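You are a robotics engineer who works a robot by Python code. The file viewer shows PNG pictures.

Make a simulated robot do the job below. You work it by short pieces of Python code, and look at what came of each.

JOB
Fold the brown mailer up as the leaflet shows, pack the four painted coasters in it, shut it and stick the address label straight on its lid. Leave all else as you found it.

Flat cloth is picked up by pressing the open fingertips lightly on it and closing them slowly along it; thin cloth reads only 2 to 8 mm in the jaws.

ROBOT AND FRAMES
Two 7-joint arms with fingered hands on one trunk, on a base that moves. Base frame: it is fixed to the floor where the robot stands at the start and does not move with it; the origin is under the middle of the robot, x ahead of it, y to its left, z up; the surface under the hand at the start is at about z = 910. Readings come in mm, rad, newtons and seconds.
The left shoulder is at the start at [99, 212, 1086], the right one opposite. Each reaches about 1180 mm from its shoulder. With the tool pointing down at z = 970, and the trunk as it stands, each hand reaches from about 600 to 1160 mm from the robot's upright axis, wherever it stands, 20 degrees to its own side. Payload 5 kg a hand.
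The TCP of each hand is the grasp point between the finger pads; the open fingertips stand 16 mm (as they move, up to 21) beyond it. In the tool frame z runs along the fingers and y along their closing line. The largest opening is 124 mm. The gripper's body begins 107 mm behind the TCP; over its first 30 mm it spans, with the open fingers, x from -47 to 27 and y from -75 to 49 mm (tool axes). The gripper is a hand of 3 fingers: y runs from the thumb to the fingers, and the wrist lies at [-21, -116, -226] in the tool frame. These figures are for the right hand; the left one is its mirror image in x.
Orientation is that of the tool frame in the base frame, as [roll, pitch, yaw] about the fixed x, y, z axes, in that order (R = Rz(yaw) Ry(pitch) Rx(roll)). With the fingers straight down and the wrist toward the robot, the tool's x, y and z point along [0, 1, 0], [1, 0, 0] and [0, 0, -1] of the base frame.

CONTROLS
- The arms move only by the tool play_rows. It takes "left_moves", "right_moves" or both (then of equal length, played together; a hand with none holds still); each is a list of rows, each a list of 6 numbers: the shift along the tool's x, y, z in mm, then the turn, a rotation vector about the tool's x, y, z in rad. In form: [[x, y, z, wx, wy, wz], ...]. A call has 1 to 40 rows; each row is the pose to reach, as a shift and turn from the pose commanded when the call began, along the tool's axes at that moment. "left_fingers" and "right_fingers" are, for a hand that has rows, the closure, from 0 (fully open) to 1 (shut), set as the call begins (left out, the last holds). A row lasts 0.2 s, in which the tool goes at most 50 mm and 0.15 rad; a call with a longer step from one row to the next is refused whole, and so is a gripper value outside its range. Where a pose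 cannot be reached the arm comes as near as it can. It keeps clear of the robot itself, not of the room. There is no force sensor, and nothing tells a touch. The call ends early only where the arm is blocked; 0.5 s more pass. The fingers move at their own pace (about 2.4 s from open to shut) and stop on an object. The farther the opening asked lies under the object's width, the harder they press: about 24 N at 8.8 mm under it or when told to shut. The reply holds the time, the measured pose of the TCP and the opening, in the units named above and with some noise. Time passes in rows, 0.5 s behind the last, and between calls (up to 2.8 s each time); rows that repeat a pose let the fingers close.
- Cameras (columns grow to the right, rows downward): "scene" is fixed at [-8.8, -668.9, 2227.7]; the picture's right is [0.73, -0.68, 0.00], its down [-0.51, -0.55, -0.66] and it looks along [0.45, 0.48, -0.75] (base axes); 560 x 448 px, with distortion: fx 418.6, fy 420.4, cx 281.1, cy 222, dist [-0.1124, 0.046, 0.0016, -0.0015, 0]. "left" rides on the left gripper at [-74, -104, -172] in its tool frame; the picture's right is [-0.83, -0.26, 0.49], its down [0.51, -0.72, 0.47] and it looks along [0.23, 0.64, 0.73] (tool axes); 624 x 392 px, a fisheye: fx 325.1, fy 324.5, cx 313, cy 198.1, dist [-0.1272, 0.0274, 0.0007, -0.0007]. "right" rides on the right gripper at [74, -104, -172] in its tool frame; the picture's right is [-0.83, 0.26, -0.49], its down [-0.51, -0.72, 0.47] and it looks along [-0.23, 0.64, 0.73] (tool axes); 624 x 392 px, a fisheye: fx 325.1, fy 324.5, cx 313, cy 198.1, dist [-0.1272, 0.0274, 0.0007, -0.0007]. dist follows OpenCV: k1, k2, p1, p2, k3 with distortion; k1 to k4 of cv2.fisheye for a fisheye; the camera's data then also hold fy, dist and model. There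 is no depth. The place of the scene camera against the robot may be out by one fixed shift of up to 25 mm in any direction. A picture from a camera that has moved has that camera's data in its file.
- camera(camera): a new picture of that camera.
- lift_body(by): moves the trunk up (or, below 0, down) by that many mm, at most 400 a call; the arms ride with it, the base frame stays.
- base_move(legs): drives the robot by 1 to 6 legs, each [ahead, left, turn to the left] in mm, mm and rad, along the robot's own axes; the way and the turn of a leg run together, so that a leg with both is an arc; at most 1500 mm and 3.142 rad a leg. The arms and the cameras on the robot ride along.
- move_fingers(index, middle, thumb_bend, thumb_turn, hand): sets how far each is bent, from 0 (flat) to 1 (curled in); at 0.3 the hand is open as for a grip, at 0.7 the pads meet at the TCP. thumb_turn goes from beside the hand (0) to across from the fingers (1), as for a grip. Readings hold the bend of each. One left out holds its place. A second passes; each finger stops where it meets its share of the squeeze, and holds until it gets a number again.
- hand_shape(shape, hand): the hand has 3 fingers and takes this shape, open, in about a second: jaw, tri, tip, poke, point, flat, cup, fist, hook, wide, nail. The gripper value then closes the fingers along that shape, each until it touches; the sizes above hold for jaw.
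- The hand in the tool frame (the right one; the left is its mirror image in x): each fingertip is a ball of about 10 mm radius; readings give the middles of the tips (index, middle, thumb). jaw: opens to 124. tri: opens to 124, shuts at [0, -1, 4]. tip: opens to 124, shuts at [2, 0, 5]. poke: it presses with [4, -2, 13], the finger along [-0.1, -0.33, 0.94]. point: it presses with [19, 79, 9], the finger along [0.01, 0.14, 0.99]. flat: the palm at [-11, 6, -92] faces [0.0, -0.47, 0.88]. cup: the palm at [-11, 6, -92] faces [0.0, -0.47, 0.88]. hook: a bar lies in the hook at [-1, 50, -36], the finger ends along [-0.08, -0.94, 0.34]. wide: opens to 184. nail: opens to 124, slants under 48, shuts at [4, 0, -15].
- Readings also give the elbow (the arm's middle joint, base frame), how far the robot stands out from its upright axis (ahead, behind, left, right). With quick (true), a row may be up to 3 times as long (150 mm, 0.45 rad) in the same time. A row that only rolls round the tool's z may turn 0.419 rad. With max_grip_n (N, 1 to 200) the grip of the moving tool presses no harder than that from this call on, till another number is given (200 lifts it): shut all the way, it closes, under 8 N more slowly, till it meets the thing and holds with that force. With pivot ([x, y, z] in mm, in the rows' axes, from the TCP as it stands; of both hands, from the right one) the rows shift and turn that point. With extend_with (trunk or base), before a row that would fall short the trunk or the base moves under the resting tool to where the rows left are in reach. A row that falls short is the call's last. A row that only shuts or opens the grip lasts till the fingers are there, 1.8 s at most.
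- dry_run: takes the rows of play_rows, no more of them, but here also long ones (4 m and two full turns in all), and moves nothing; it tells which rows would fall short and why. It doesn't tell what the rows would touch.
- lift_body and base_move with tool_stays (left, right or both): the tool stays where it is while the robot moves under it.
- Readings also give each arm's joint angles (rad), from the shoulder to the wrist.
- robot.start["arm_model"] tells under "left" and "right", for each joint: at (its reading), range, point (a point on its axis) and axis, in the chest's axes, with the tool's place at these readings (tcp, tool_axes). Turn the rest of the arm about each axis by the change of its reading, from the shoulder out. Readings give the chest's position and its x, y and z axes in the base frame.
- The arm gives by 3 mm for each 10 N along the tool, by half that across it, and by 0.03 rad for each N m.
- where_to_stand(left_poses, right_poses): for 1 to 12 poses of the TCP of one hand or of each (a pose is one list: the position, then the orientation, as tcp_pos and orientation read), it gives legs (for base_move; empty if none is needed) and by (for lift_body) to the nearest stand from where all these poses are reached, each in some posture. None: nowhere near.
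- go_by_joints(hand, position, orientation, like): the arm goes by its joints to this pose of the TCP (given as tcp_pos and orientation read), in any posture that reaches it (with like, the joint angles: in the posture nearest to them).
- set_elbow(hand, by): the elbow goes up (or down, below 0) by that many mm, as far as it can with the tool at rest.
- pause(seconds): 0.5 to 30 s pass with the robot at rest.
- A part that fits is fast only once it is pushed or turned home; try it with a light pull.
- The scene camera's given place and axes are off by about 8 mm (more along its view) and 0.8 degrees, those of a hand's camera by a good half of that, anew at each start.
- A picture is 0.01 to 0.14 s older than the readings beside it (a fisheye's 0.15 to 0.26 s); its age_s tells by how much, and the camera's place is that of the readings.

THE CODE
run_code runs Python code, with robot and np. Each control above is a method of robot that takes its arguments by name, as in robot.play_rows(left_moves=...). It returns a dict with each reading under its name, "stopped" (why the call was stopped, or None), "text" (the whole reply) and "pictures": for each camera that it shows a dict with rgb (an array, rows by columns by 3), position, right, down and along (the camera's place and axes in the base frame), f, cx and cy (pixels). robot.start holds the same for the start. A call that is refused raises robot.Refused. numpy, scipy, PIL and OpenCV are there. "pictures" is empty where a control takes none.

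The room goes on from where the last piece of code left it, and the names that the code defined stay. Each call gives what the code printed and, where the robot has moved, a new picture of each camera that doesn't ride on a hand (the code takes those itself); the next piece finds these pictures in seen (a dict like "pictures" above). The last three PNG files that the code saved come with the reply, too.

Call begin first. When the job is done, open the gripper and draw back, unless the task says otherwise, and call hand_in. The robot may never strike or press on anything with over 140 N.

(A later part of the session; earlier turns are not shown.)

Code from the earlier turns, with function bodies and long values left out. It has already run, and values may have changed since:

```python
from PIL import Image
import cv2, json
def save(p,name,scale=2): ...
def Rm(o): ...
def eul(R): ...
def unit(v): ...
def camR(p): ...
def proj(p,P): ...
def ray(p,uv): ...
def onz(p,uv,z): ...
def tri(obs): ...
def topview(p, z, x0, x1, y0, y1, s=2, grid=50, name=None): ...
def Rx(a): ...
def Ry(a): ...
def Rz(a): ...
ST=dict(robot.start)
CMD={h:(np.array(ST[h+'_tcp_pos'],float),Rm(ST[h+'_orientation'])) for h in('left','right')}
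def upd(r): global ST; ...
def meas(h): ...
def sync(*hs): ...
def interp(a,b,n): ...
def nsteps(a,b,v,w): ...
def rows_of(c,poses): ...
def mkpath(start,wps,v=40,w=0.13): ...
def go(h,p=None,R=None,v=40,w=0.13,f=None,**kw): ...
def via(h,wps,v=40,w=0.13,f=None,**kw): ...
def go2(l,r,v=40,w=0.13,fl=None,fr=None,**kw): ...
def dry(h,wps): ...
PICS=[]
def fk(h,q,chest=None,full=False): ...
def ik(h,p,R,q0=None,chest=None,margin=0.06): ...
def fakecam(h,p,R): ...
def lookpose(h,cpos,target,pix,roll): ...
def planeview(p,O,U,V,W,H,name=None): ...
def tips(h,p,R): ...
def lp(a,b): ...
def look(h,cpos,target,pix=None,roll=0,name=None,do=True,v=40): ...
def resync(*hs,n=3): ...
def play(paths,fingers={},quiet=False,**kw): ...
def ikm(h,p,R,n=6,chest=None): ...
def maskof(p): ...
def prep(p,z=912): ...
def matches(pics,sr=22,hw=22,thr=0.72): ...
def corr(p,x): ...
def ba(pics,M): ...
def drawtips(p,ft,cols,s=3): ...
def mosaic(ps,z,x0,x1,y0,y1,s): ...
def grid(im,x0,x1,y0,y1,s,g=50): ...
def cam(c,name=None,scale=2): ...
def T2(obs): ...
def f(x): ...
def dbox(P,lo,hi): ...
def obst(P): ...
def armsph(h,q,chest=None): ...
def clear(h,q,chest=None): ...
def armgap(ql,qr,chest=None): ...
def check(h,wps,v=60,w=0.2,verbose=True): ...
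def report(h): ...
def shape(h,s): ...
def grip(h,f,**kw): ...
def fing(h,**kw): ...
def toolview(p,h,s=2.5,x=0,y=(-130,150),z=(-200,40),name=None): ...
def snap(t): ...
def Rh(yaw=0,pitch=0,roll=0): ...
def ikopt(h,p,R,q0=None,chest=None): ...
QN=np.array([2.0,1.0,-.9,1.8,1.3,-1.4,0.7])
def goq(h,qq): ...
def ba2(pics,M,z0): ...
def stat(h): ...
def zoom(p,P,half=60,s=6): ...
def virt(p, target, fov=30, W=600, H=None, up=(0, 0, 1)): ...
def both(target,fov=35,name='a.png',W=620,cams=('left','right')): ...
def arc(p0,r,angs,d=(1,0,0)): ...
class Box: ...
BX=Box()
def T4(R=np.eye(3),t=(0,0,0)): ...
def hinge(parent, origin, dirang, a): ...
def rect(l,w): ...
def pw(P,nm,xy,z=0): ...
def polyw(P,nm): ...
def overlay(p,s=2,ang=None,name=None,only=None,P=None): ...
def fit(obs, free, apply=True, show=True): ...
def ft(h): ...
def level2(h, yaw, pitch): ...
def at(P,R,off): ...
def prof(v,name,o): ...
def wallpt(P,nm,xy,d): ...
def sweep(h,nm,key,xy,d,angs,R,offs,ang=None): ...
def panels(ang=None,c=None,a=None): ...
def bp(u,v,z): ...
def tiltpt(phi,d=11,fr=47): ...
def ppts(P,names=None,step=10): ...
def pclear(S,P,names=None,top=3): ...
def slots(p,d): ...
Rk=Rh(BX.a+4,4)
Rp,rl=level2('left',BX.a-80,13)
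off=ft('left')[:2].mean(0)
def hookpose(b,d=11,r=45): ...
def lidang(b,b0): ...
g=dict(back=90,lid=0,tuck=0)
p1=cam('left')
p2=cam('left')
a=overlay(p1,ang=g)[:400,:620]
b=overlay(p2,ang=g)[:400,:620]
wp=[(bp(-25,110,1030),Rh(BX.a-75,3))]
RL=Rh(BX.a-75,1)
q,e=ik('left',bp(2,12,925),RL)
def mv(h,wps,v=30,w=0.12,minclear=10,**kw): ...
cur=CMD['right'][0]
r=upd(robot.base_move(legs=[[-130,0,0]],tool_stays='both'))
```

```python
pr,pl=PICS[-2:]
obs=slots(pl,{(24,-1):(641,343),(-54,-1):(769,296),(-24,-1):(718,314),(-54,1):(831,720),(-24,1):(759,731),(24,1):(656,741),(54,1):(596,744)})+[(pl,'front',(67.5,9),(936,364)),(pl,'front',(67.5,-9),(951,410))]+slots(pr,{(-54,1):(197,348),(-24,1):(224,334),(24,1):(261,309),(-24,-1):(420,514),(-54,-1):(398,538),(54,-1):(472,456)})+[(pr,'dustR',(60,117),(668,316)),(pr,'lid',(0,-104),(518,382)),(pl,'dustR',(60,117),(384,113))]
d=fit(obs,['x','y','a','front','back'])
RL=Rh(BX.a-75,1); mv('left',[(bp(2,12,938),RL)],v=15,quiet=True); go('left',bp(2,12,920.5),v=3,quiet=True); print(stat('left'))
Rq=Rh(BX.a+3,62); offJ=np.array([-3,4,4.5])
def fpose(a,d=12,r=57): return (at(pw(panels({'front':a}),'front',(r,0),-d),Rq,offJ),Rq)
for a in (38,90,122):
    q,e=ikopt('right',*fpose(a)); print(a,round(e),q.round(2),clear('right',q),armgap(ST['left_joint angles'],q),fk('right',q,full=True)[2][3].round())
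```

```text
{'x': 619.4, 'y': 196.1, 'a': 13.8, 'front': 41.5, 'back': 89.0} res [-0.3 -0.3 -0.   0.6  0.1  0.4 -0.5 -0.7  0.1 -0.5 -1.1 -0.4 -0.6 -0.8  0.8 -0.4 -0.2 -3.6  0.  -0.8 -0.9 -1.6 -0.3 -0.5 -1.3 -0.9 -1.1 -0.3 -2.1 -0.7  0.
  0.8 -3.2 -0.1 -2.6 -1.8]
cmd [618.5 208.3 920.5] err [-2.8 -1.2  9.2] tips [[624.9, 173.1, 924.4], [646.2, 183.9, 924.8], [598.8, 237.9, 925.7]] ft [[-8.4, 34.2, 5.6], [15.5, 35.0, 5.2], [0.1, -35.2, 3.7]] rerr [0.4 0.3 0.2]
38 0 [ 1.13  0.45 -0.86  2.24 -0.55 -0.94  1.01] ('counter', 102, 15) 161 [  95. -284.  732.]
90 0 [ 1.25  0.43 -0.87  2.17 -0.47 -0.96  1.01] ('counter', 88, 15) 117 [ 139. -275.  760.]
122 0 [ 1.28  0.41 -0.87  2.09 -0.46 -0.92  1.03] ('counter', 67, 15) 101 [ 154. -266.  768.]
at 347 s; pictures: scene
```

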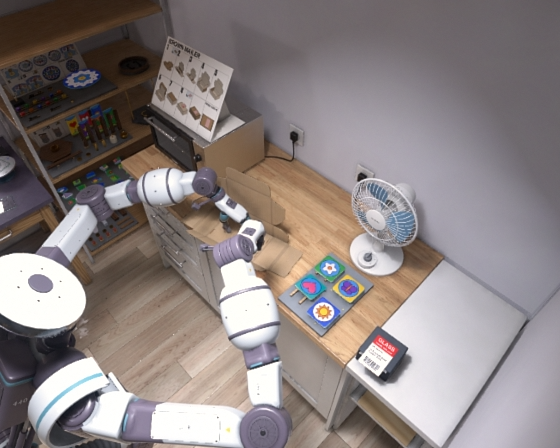

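```python
Rq=Rh(BX.a+3,54)
P0=fpose(38)[0]; ud=Rz(BX.a)@np.array([1,0,0.])
mv('right',[((430,60,1030),Rh(20,40)),(P0-ud*40,Rq)])
mv('right',[(P0-ud*5,Rq)],v=8,quiet=True)
play({'right':[fpose(a) for a in np.arange(38,101,2.5)]}); print(stat('right')); print(stat('left'))
overlay(cam('left'),name='a.png',ang={'front':100},only=['base','front','eFL','eFR']); 
```

```text
right: pos [452.2 156.4 935.5] err [ 0.9 -1.3 -0.5] rerr [-0.1  0.1  0. ] w 0.0 clear ('counter', 138, 15)
right: pos [539.9 178.2 968.7] err [ 0.4 -1.1  0.1] rerr [-0.4  0.   0.2] w 0.0 clear ('counter', 92, 15)
cmd [539.5 179.3 968.6] err [ 0.4 -1.1  0.1] tips [[542.1, 189.1, 968.9], [547.3, 165.4, 968.2], [537.8, 177.6, 962.4]] ft [[9.8, 3.3, 4.1], [-14.4, 1.5, 3.0], [0.1, -6.4, 2.0]] rerr [-0.4  0.   0.2]
cmd [618.5 208.3 920.5] err [-2.2 -1.2  9. ] tips [[625.6, 173.1, 924.3], [646.8, 184.0, 924.7], [598.9, 238.5, 926.1]] ft [[-8.4, 34.2, 5.6], [15.5, 35.0, 5.2], [0.0, -35.9, 3.0]] rerr [0.3 0.2 0.2]
at 357 s; pictures: scene, a.png
```

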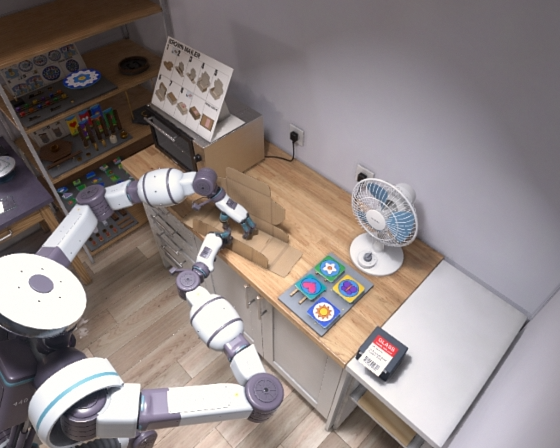

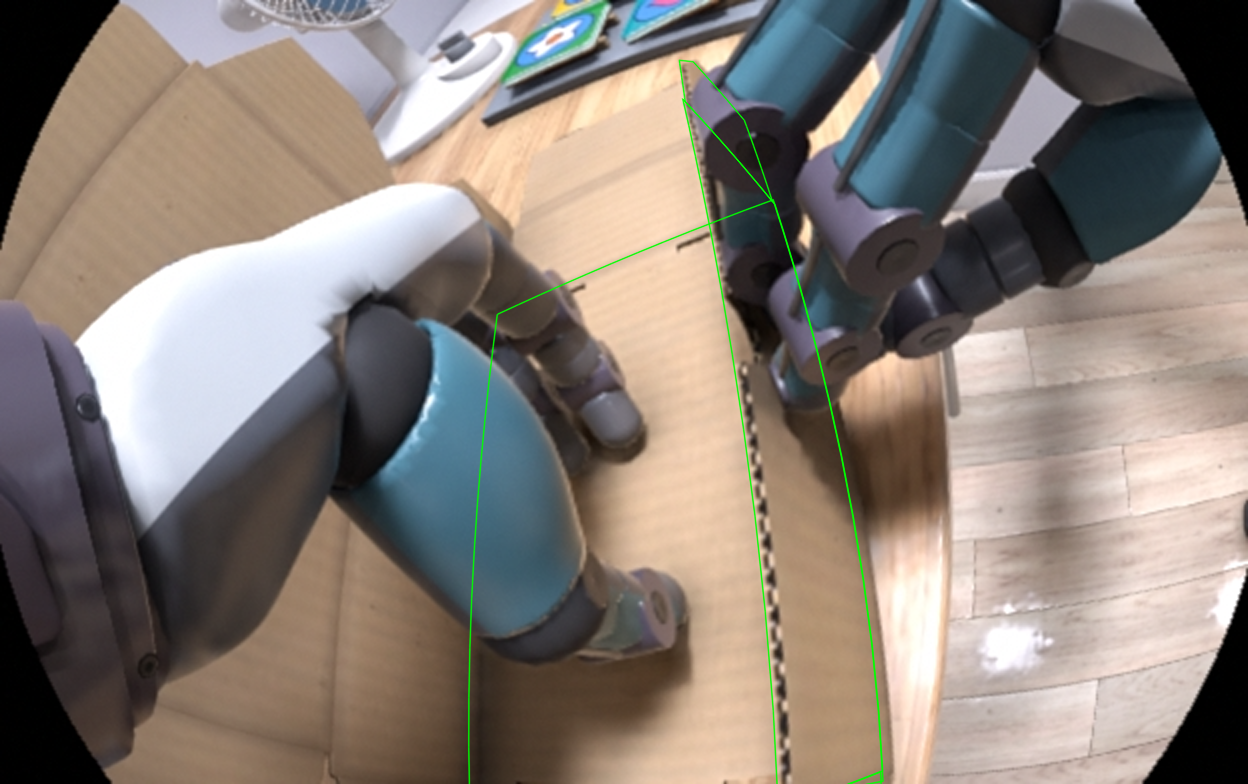

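```python
play({'right':[fpose(a,r=55) for a in list(np.arange(102,125,2))+[124,124]]},quiet=True)
a=overlay(cam('left'),ang={'front':122},only=['base','front','eFL','eFR'])
play({'right':[fpose(a) for a in np.arange(120,70,-4)]},quiet=True); upd(robot.pause(seconds=3))
b=overlay(cam('left'),ang={'front':90},only=['base','front','eFL','eFR'])
Image.fromarray(np.hstack([a[:,450:1050],b[:,450:1050]])).save('a.png')
```

```text
at 366 s; pictures: scene, a.png
```

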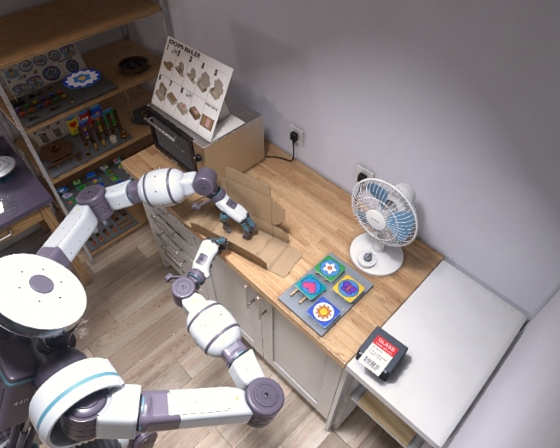

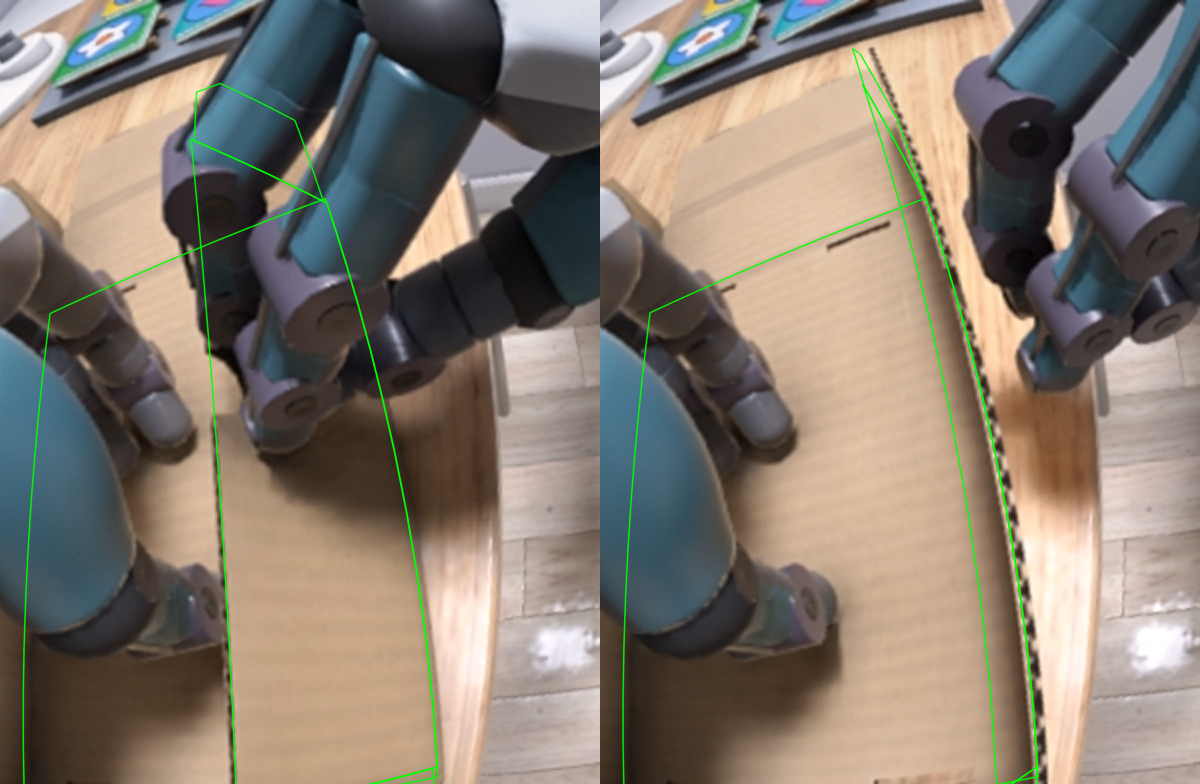

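```python
go('left',bp(2,12,940),v=6,quiet=True); RL=Rh(BX.a-79,1); go('left',bp(18,12,938),RL,v=8,f=0.68,quiet=True); go('left',bp(18,12,920.5),v=3,quiet=True); print(stat('left'))
play({'right':[fpose(a,r=55) for a in list(np.arange(72,138,2.5))+[138,138]]},quiet=True)
a=overlay(cam('left'),ang={'front':136},only=['base','front','eFL','eFR'])
play({'right':[fpose(a) for a in np.arange(134,74,-4)]},quiet=True); upd(robot.pause(seconds=3))
b=overlay(cam('left'),ang={'front':90},only=['base','front','eFL','eFR'])
Image.fromarray(np.hstack([a[:,450:1050],b[:,450:1050]])).save('a.png')
```

```text
cmd [634.  212.1 920.5] err [-1.4 -0.6 10.4] tips [[638.0, 181.7, 925.4], [659.6, 191.3, 925.9], [619.6, 239.8, 927.5]] ft [[-7.7, 29.2, 5.8], [15.9, 29.6, 5.4], [0.2, -31.2, 3.0]] rerr [ 0.3 -0.   0.2]
at 382 s; pictures: scene, a.png
```

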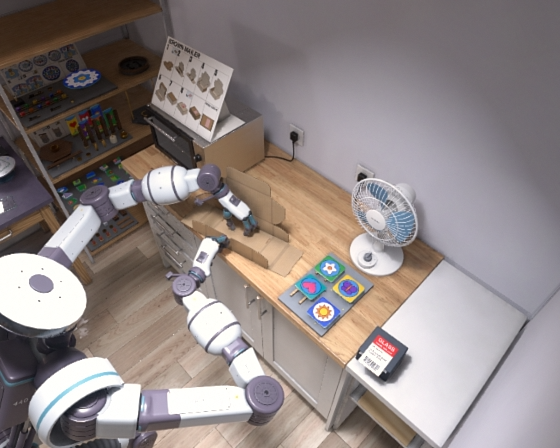

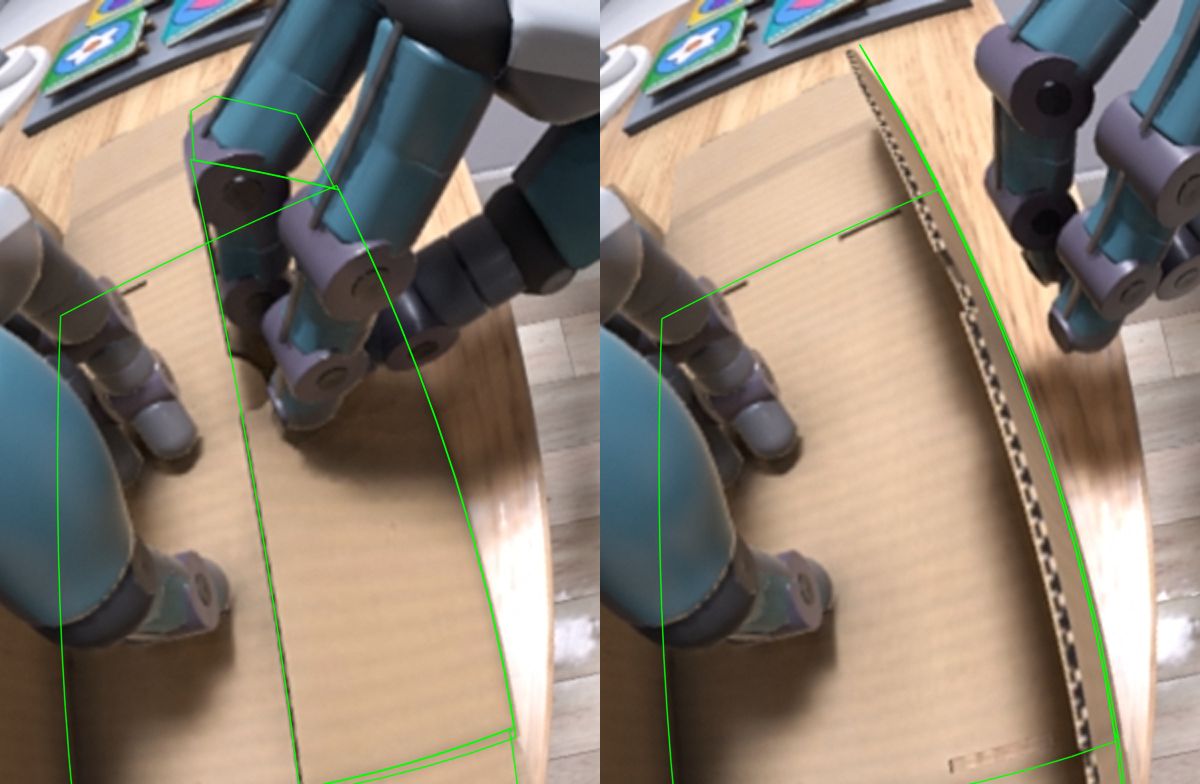

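```python
BX.ang['front']=96
JO={'i':[(9,45,-98),(9,60,-42),(9,70,-11),(9,71,4)],'m':[(-15,50,-100),(-15,75,-52),(-15,75,-15),(-16,72,5)],'t':[(0,-35,-125),(0,-53,-63),(0,-68,-20),(0,-72,2)]}
JC={'i':[(9,45,-98),(9,29,-39),(9,16,-7),(9,6,5)],'m':[(-15,50,-100),(-15,40,-36),(-15,17,-8),(-15,4,4)],'t':[(0,-35,-125),(0,-33,-57),(0,-17,-17),(0,-8,2)]}
def chain(pts,rads,n=4):
    S=[]
    for k in range(len(pts)-1):
        for t in np.linspace(0,1,n,endpoint=False): S.append(np.r_[np.array(pts[k])*(1-t)+np.array(pts[k+1])*t,rads[k]*(1-t)+rads[k+1]*t])
    S.append(np.r_[pts[-1],rads[-1]]); return S
def palm(): return chain([(8,35,-100),(4,-40,-135),(-8,-75,-160)],[17,27,30])+chain([(-16,40,-100),(-16,-40,-135)],[17,24])
def jawsph(h,yt=None):
    f=ft(h); S=[]
    for k,nm in enumerate('imt'):
        y=f[k][1] if yt is None else yt[k]; o,c=np.array(JO[nm],float),np.array(JC[nm],float); t=(y-c[3][1])/(o[3][1]-c[3][1]); pts=c+(o-c)*t
        S+=chain(pts,[12,12,11.5,10.5] if nm!='t' else [20,15,12,10.5])
    S=np.array(S+palm()+[np.r_[74,-104,-172,24],np.r_[-18,-100,-205,48]])
    if h=='left': S[:,0]*=-1
    return S
def world(S,p,R): return np.c_[p+S[:,:3]@R.T,S[:,3]]
def sd_panel(W,P,nm):
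    # signed gap of spheres to a panel (3 mm thick), and the side they are on
    T,q=P[nm]; L=(W[:,:3]-T[:3,3])@T[:3,:3]; qq=q.astype(np.float32)
    out=np.array([max(0,-cv2.pointPolygonTest(qq,(float(a),float(b)),True)) for a,b in L[:,:2]])
    return np.hypot(out,L[:,2])-W[:,3]-1.5
def gaps(S,p,R,P,skip=(),top=3):
    W=world(S,p,R); o=[]
    for nm in P:
        if nm in skip: continue
        g=sd_panel(W,P,nm); o.append((round(float(g.min())),nm,int(g.argmin())))
    return sorted(o)[:top]
def touch(S,R,P,nm,xy,ref,side=-1):
    # pose with the tool point ref opposite xy on the panel's outer (-1) or inner face, just touching
    n=P[nm][0][:3,2]*side; p0=pw(P,nm,xy)-R@np.array(ref,float); d=60
    for i in range(12):
        g=sd_panel(world(S,p0+n*d,R),P,nm).min()
        if abs(g)<0.2: break
        d-=g
    return p0+n*d
def hgap(Sa,pa,Sb,pb):
    a=world(Sa,*pa); b=world(Sb,*pb); return round(float((np.linalg.norm(a[:,None,:3]-b[None,:,:3],axis=2)-a[:,None,3]-b[None,:,3]).min()))
def earxy(nm,r,hh): return (r,hh*(-1 if nm in('eFR','eBL') else 1))
SR=jawsph('right'); SL=jawsph('left')
RL=Rh(BX.a-72,1); holdL=(bp(8,45,929),RL); print('hold',gaps(SL,*holdL,panels(),skip=('base',)))
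def earplan(h,nm,Rf,angs,r=56,hh=36,S=None,other=None,show=(0,45,90,132)):
    out=[]
    for a in angs:
        P=panels({nm:a}); R=Rf(a); p=touch(S,R,P,nm,earxy(nm,r,hh),(0,0,4)); out.append((p,R))
        if a in show:
            q,e=ikopt(h,p,R,q0=QN); print(nm,a,p.round(),round(e),clear(h,q),gaps(S,p,R,P,skip=(nm,)),hgap(S,(p,R),*other))
    return out
angs=list(range(0,133,3))
Rf=lambda a: Rh(BX.a+20+a*0.35,25)
pFR=earplan('right','eFR',Rf,angs,S=SR,other=(SL,holdL))
Rb=lambda a: Rh(BX.a+50,28)
pBR=earplan('right','eBR',Rb,angs,r=62,hh=32,S=SR,other=(SL,holdL),show=(0,21,45,90,132))
```

```text
hold [(22, 'lid', 48), (23, 'back', 17), (31, 'sL', 38)]
eFR 0 [567.  10. 953.] 0 ('coasters', 95, 15) [(30, 'sR', 25), (31, 'iR', 25), (31, 'rR', 25)] 166
eFR 45 [614.  22. 948.] 0 ('coasters', 87, 12) [(21, 'sR', 38), (23, 'rR', 25), (24, 'iR', 25)] 144
eFR 90 [637.  58. 945.] 0 ('coasters', 43, 9) [(18, 'sR', 38), (21, 'base', 12), (37, 'rR', 25)] 108
eFR 132 [630. 101. 944.] 0 ('coasters', 31, 8) [(17, 'base', 38), (22, 'sR', 38), (28, 'front', 31)] 62
eBR 0 [757.  49. 946.] 0 ('coasters', 11, 8) [(1, 'dustR', 39), (26, 'sR', 38), (28, 'rR', 38)] 150
eBR 21 [730.  39. 947.] 0 ('coasters', 13, 8) [(6, 'dustR', 1), (19, 'rR', 38), (19, 'sR', 38)] 145
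eBR 45 [705.  38. 947.] 0 ('coasters', 21, 8) [(10, 'dustR', 15), (20, 'rR', 38), (20, 'sR', 38)] 138
eBR 90 [663.  65. 948.] 0 ('coasters', 29, 9) [(20, 'sR', 38), (24, 'base', 12), (28, 'dustR', 17)] 105
eBR 132 [652. 111. 948.] 0 ('coasters', 32, 9) [(20, 'base', 38), (26, 'eFR', 29), (27, 'sR', 25)] 59
at 382 s; pictures: none, as the robot has not moved
```

```python
def mvrows(h,poses,minclear=10,**kw):
    q=np.array(ST[h+'_joint angles']); worst=('',999,0); emax=0
    for p,R in poses[::3]+[poses[-1]]:
        q,e=ik(h,p,R,q,margin=0.02); c=clear(h,q); emax=max(emax,e)
        if c[1]<worst[1]: worst=c
    if emax>1 or worst[1]<minclear: raise RuntimeError(f'check failed {h} ik {emax:.1f} {worst} q {q.round(2)}')
    if not play({h:poses},**kw): raise RuntimeError('move stopped')
def rehold(h,p,R,f=None,z=923,lift=22):
    c=CMD[h][0]; go(h,(c[0],c[1],max(c[2],920+lift)),v=6,quiet=True)
    mv(h,[((p[0],p[1],920+lift),R)],v=15,f=f,quiet=True); go(h,(p[0],p[1],932),v=8,quiet=True); go(h,(p[0],p[1],z),v=3,quiet=True); print('hold',stat(h))
rehold('left',holdL[0],RL,z=924)
Rf=lambda a: Rh(BX.a+20+a*0.25,16)
pFR=earplan('right','eFR',Rf,angs,S=SR,other=(SL,holdL),show=(132,))
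mv('right',[(CMD['right'][0]-ud*25+[0,0,20],None),(pFR[0][0]-ud*35+[0,0,20],pFR[0][1]),(pFR[0][0]-ud*8,pFR[0][1])],v=20)
mvrows('right',pFR+[pFR[-1]]*2); 
a=overlay(cam('left'),ang={'eFR':132},only=['front','eFR'])
mvrows('right',pFR[::-1][:24:2],quiet=True); upd(robot.pause(seconds=2))
b=overlay(cam('left'),ang={'eFR':90},only=['front','eFR'])
Image.fromarray(np.hstack([a[:500,450:1050],b[:500,450:1050]])).save('a.png')
```

```text
hold cmd [616.4 241.7 924. ] err [-1.7 -0.3  4.8] tips [[623.5, 212.5, 923.4], [643.8, 224.5, 923.9], [598.9, 267.5, 925.2]] ft [[-7.7, 29.2, 5.8], [15.9, 29.6, 5.4], [0.2, -30.6, 3.2]] rerr [ 0.4 -0.2 -0.2]
eFR 132 [629. 102. 945.] 0 ('coasters', 70, 9) [(17, 'front', 31), (18, 'base', 12), (22, 'sR', 25)] 57
right: pos [558.6   7.8 952.7] err [ 2.2  0.6 -0.8] rerr [-0.2 -0.1  0.1] w 0.0 clear ('coasters', 106, 15)
right: pos [630.3 100.3 944.5] err [ 1.2 -1.5 -0.1] rerr [ 0.2 -0.3  0.1] w 0.0 clear ('coasters', 97, 9)
at 406 s; pictures: scene, a.png
```

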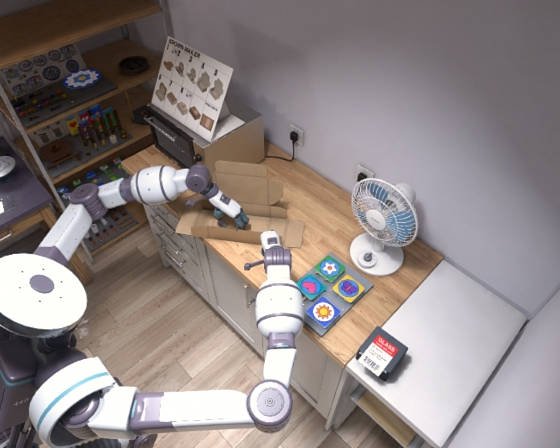

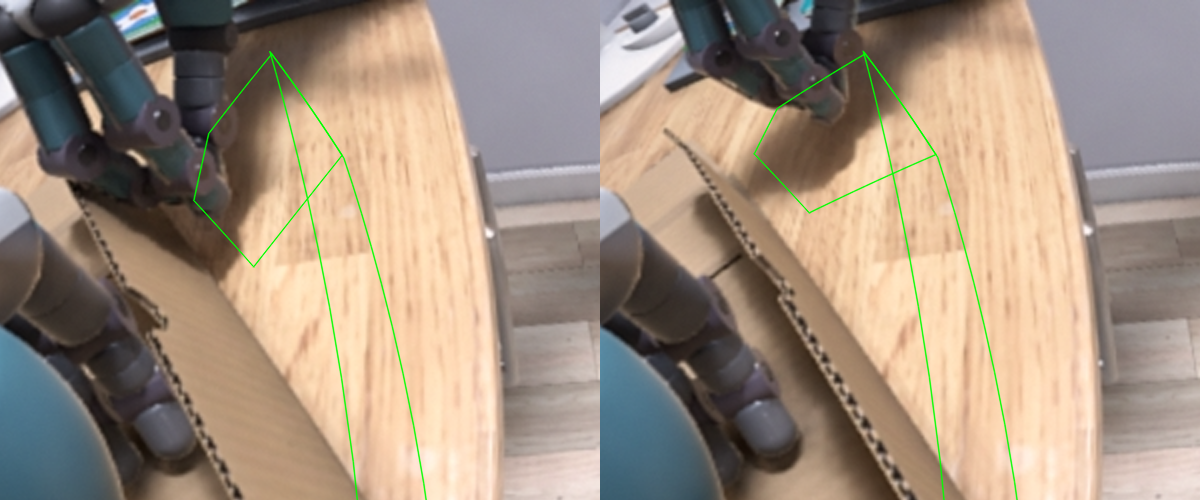

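```python
mv('right',[(CMD['right'][0]+[-30,-20,60],None),((500,0,1120),Rh(25,10))],v=20)
save(cam('scene'),'s.png',3); cam('left','a.png'); cam('right','b.png'); print(stat('left'))
```

```text
right: pos [ 502.6   -0.9 1122.8] err [ 2.6 -0.9  2.8] rerr [ 0.  -0.2 -0.2] w 0.0 clear ('coasters', 274, 15)
cmd [616.4 241.7 924. ] err [-0.7  0.2  5.4] tips [[624.0, 211.3, 924.3], [645.3, 225.2, 924.4], [600.3, 268.8, 925.0]] ft [[-9.1, 30.3, 5.4], [16.4, 29.7, 5.4], [1.0, -31.0, 4.0]] rerr [ 0.5 -0.1 -0. ]
at 409 s; pictures: scene, s.png, a.png, b.png
```

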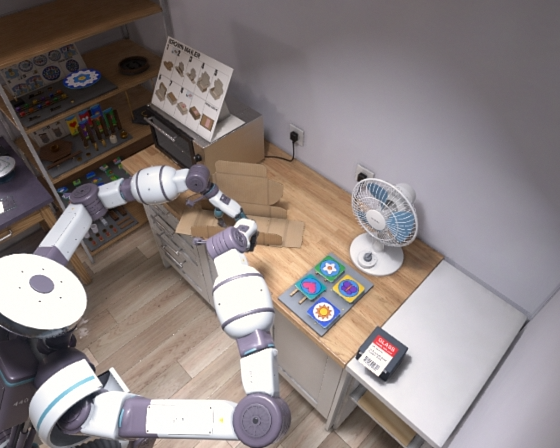

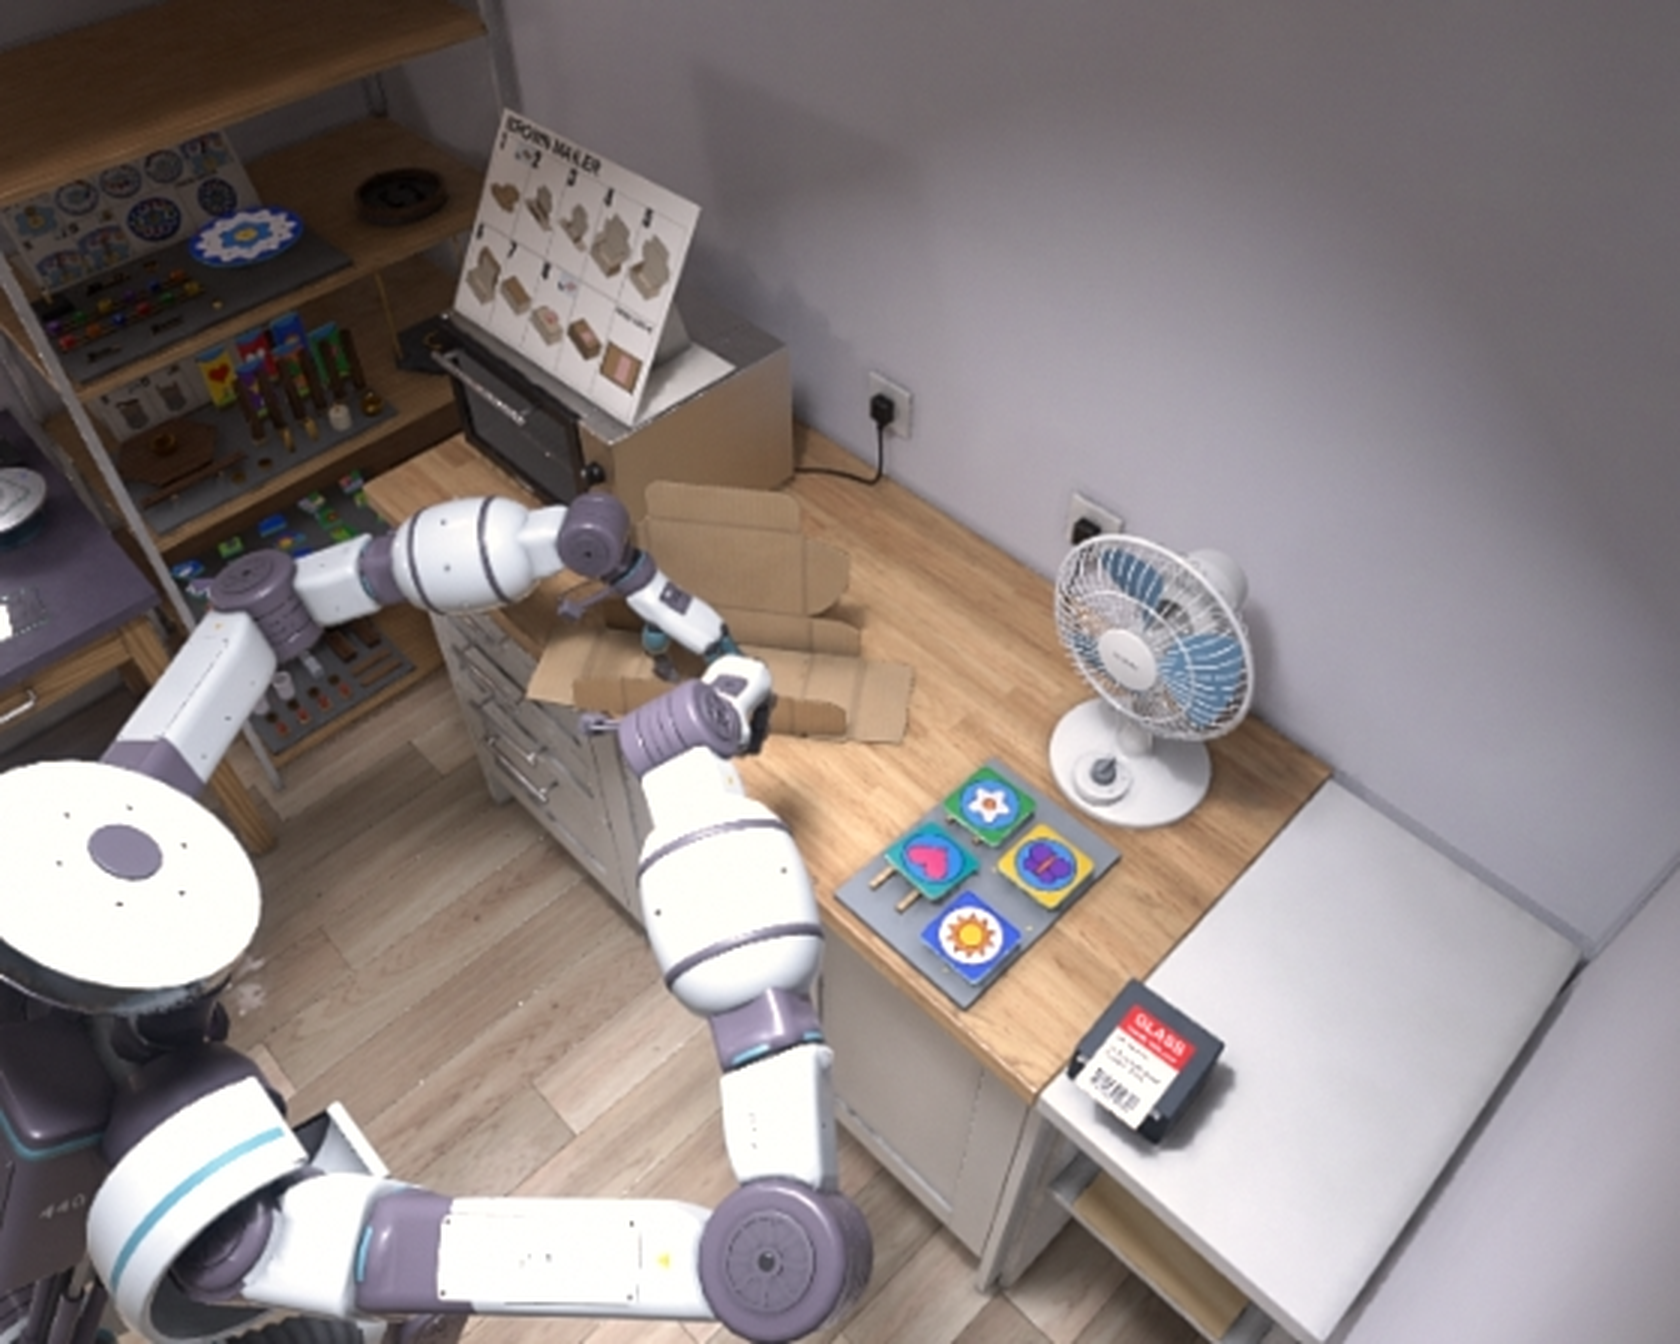

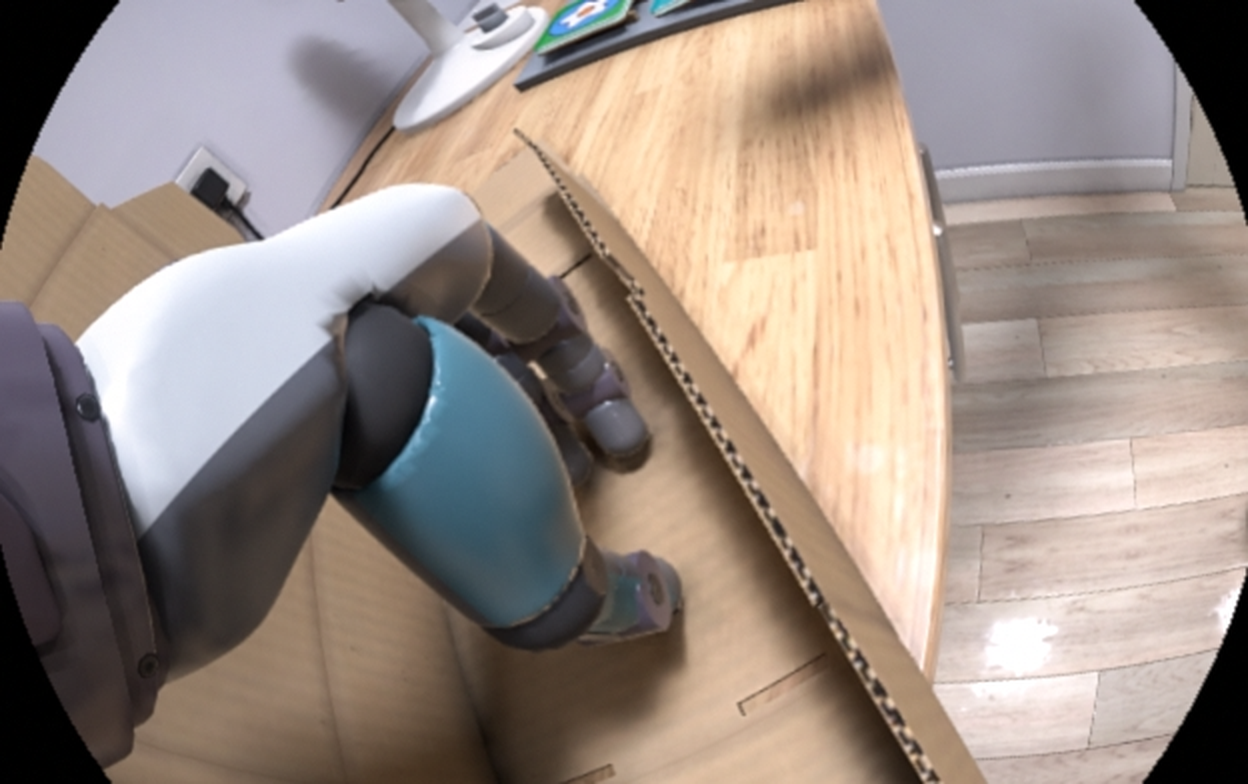

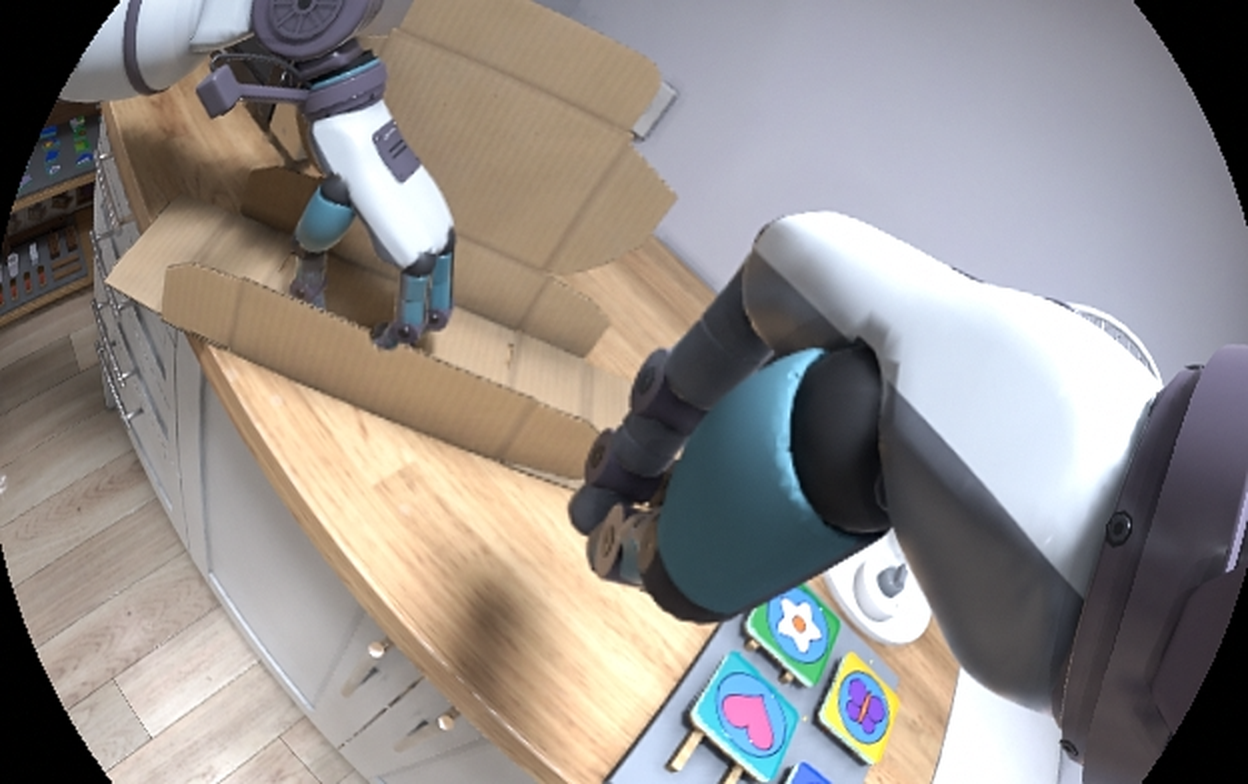

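```python
ps,pl,pr=PICS[-3:]
BX.c=np.array([630.,215]); BX.a=40
obs=slots(pl,{(-54,-1):(590,256),(-54,1):(826,656),(-24,1):(740,708),(24,1):(612,768)})+[(pl,'front',(67.5,9),(637,281)),(pl,'front',(67.5,-9),(632,299)),(pl,'front',(67.5,-112),(820,602)),(pr,'front',(67.5,-112),(246,277)),(pr,'front',(67.5,112),(526,424)),(pr,'base',(-74,-114),(503,464)),(pr,'iL',(65.5,68.5),(107,284)),(pr,'dustR',(60,117),(676,198)),(pr,'lid',(0,-104),(548,272)),(pr,'eBR',(70.5,2),(589,357))]
d=fit(obs,['x','y','a','front','back'])
print(gaps(jawsph('left'),*meas('left'),panels(),skip=('base',)))
c=CMD['left'][0]; go('left',c+[0,0,20],v=5,quiet=True)
mv('left',[(c+[-5,-5,110],None),((500,330,1100),Rh(-35,10))],v=15)
overlay(cam('right'),name='b.png'); overlay(cam('left'),name='a.png'); 
```

```text
{'x': 647.9, 'y': 229.7, 'a': 37.3, 'front': 96.2, 'back': 85.8} res [  1.7  -2.    0.5   1.3  -0.5   0.3  -1.2   0.  -14.  -13.9  -1.3  -6.8  -0.6  -0.5  -5.2   1.   -0.5 -11.1  -7.3  -0.3  -4.7   0.   -2.3  -0.   -6.7   0.7
  -5.8   2.2]
[(22, 'front', 3), (35, 'dustL', 54), (36, 'lid', 54)]
left: pos [ 498.7  329.5 1101.5] err [-1.3 -0.5  1.5] rerr [-0.2  0.3  0. ] w 38.4 clear ('oven', 189, 15)
at 414 s; pictures: scene, b.png, a.png
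```

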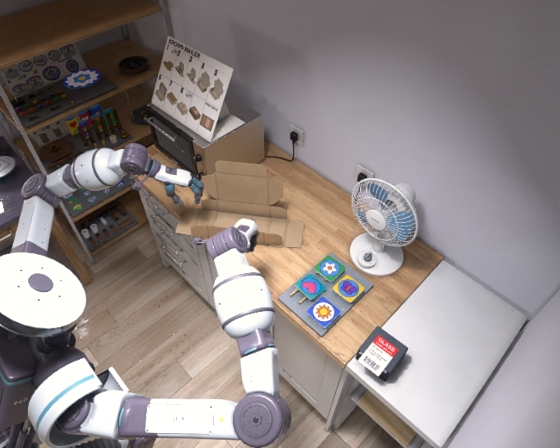

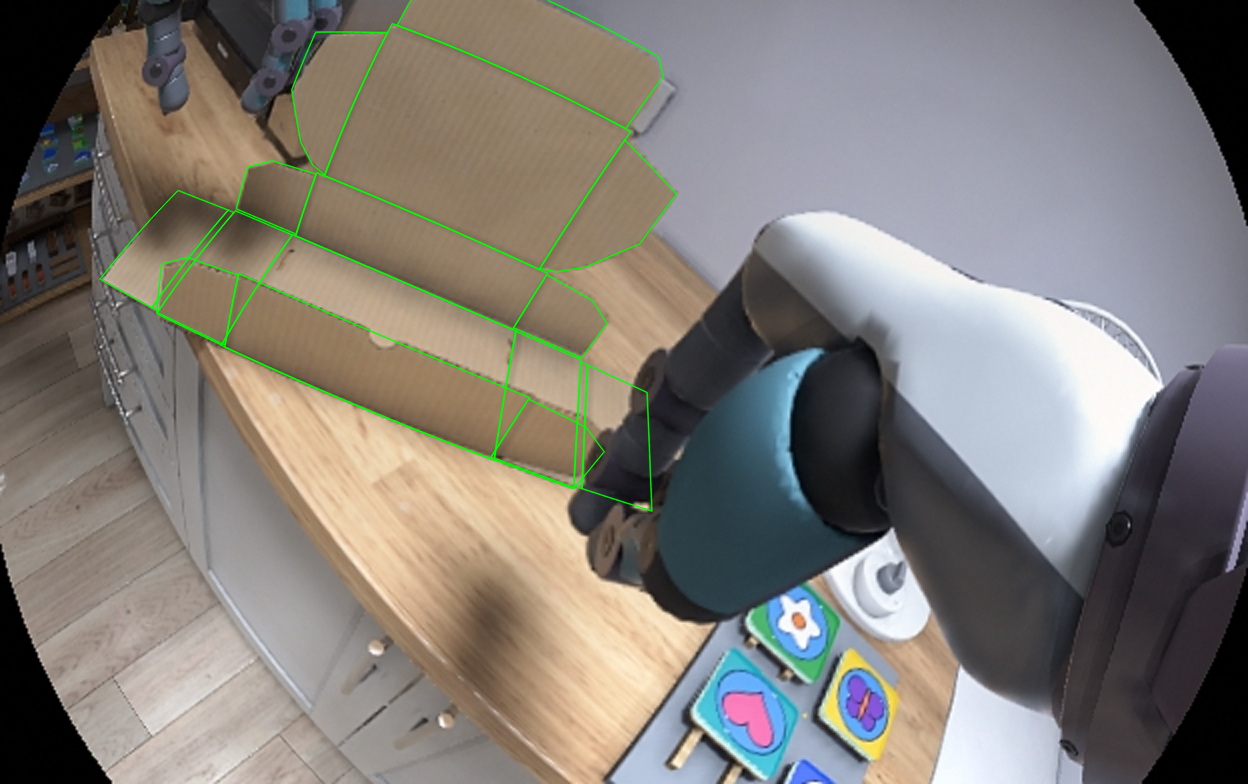

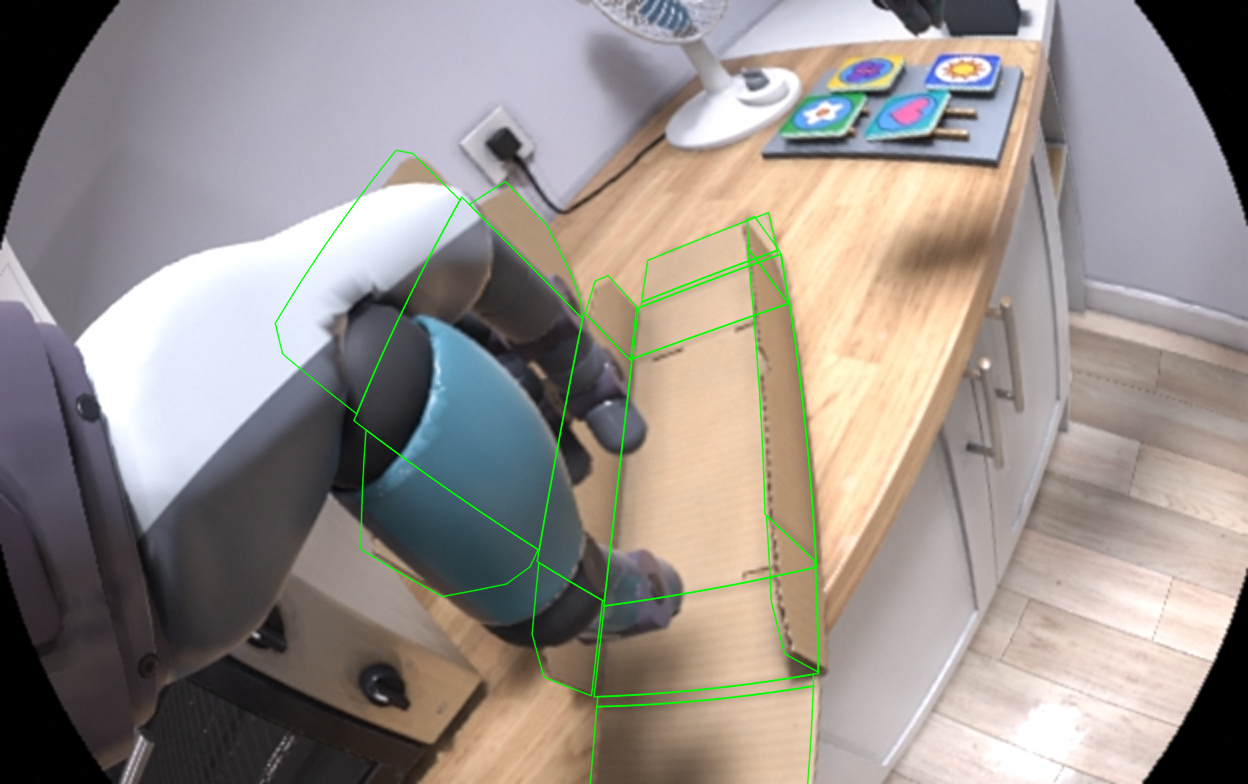

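```python
BX.ang.update(front=97,eFR=5)
def carry(h,c1,a1,v=8,dz=1.0):
    p,R=CMD[h]; c0,a0=BX.c.copy(),BX.a; loc=Rz(-a0)@(p-np.r_[c0,0]); n=int(max(np.linalg.norm(np.array(c1)-c0)/v,abs(a1-a0)/1.5,1))+1
    poses=[]
    for t in np.linspace(0,1,n+1)[1:]:
        c=c0+(np.array(c1)-c0)*t; a=a0+(a1-a0)*t; poses.append((np.r_[c,dz if t<1 else 0]+Rz(a)@loc,Rz(a-a0)@R))
    mvrows(h,poses); BX.c=np.array(c1,float); BX.a=a1
grip('right',0.55)
Rg=Rh(BX.a,-4); g0=pw(panels(),'front',(48,32))
mv('right',[(g0+[0,0,70],Rg)],v=25); mv('right',[(g0,Rg)],v=10)
a=overlay(cam('right'),only=['base','front'])[300:,300:900]
grip('right',1.0,max_grip_n=15); b=overlay(cam('right'),only=['base','front'])[300:,300:900]
Image.fromarray(np.hstack([a,b])).save('a.png')
```

```text
right grip 0.55 [0.52, 0.52, 0.53, 1.0] [[8.7, 37.0, 5.0], [-15.7, 38.0, 4.9], [-0.2, -38.9, 4.0]] 53.3
right: pos [ 615.4  161.9 1028.2] err [ 2.2 -1.1 -0.4] rerr [ 0.1 -0.1 -0.1] w 53.5 clear ('counter', 203, 15)
right: pos [616.2 160.4 960. ] err [ 3.  -2.6  1.4] rerr [ 0.1 -0.1 -0.1] w 53.5 clear ('counter', 133, 15)
right grip 1.0 [0.71, 0.7, 0.69, 1.0] [[8.2, 8.2, 4.2], [-15.2, 6.6, 5.0], [0.0, -10.5, 3.3]] 0.0
at 425 s; pictures: scene, a.png
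```

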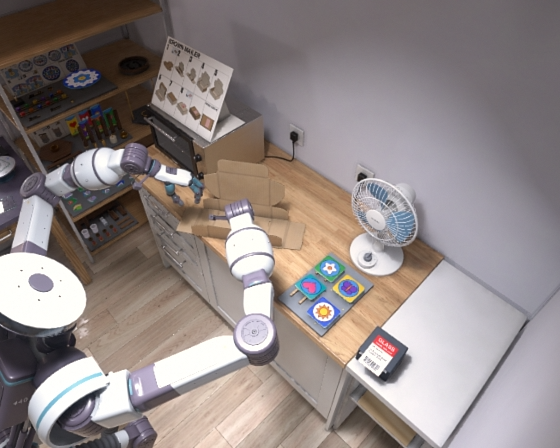

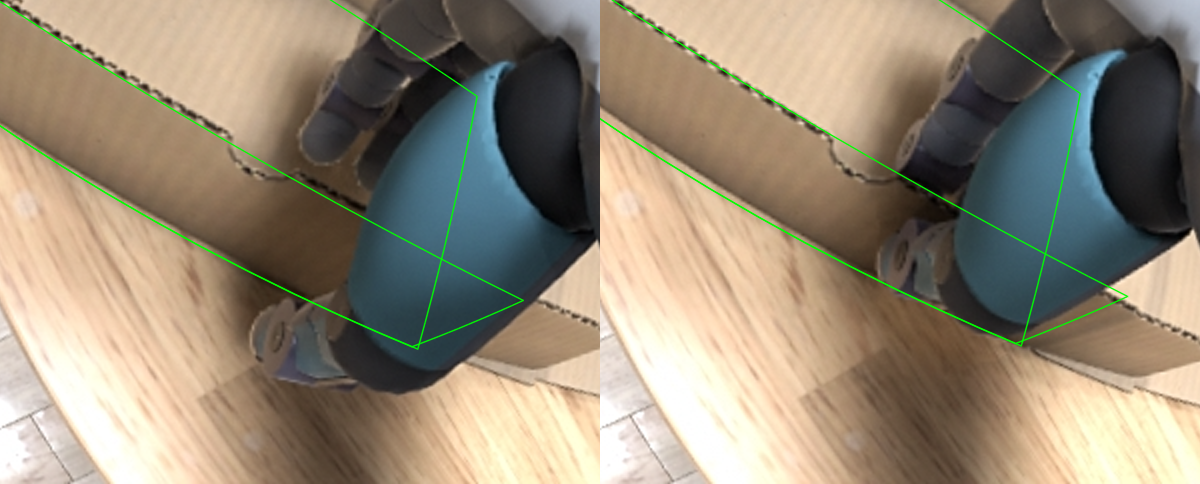

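```python
carry('right',(620,175),2,v=5,dz=0)
overlay(cam('left'),name='a.png');
```

```text
right: pos [554.7 140.  957.9] err [ 1.7 -0.6 -0.7] rerr [ 0.  -0.5  0.2] w 0.0 clear ('counter', 132, 15)
at 430 s; pictures: scene, a.png
```

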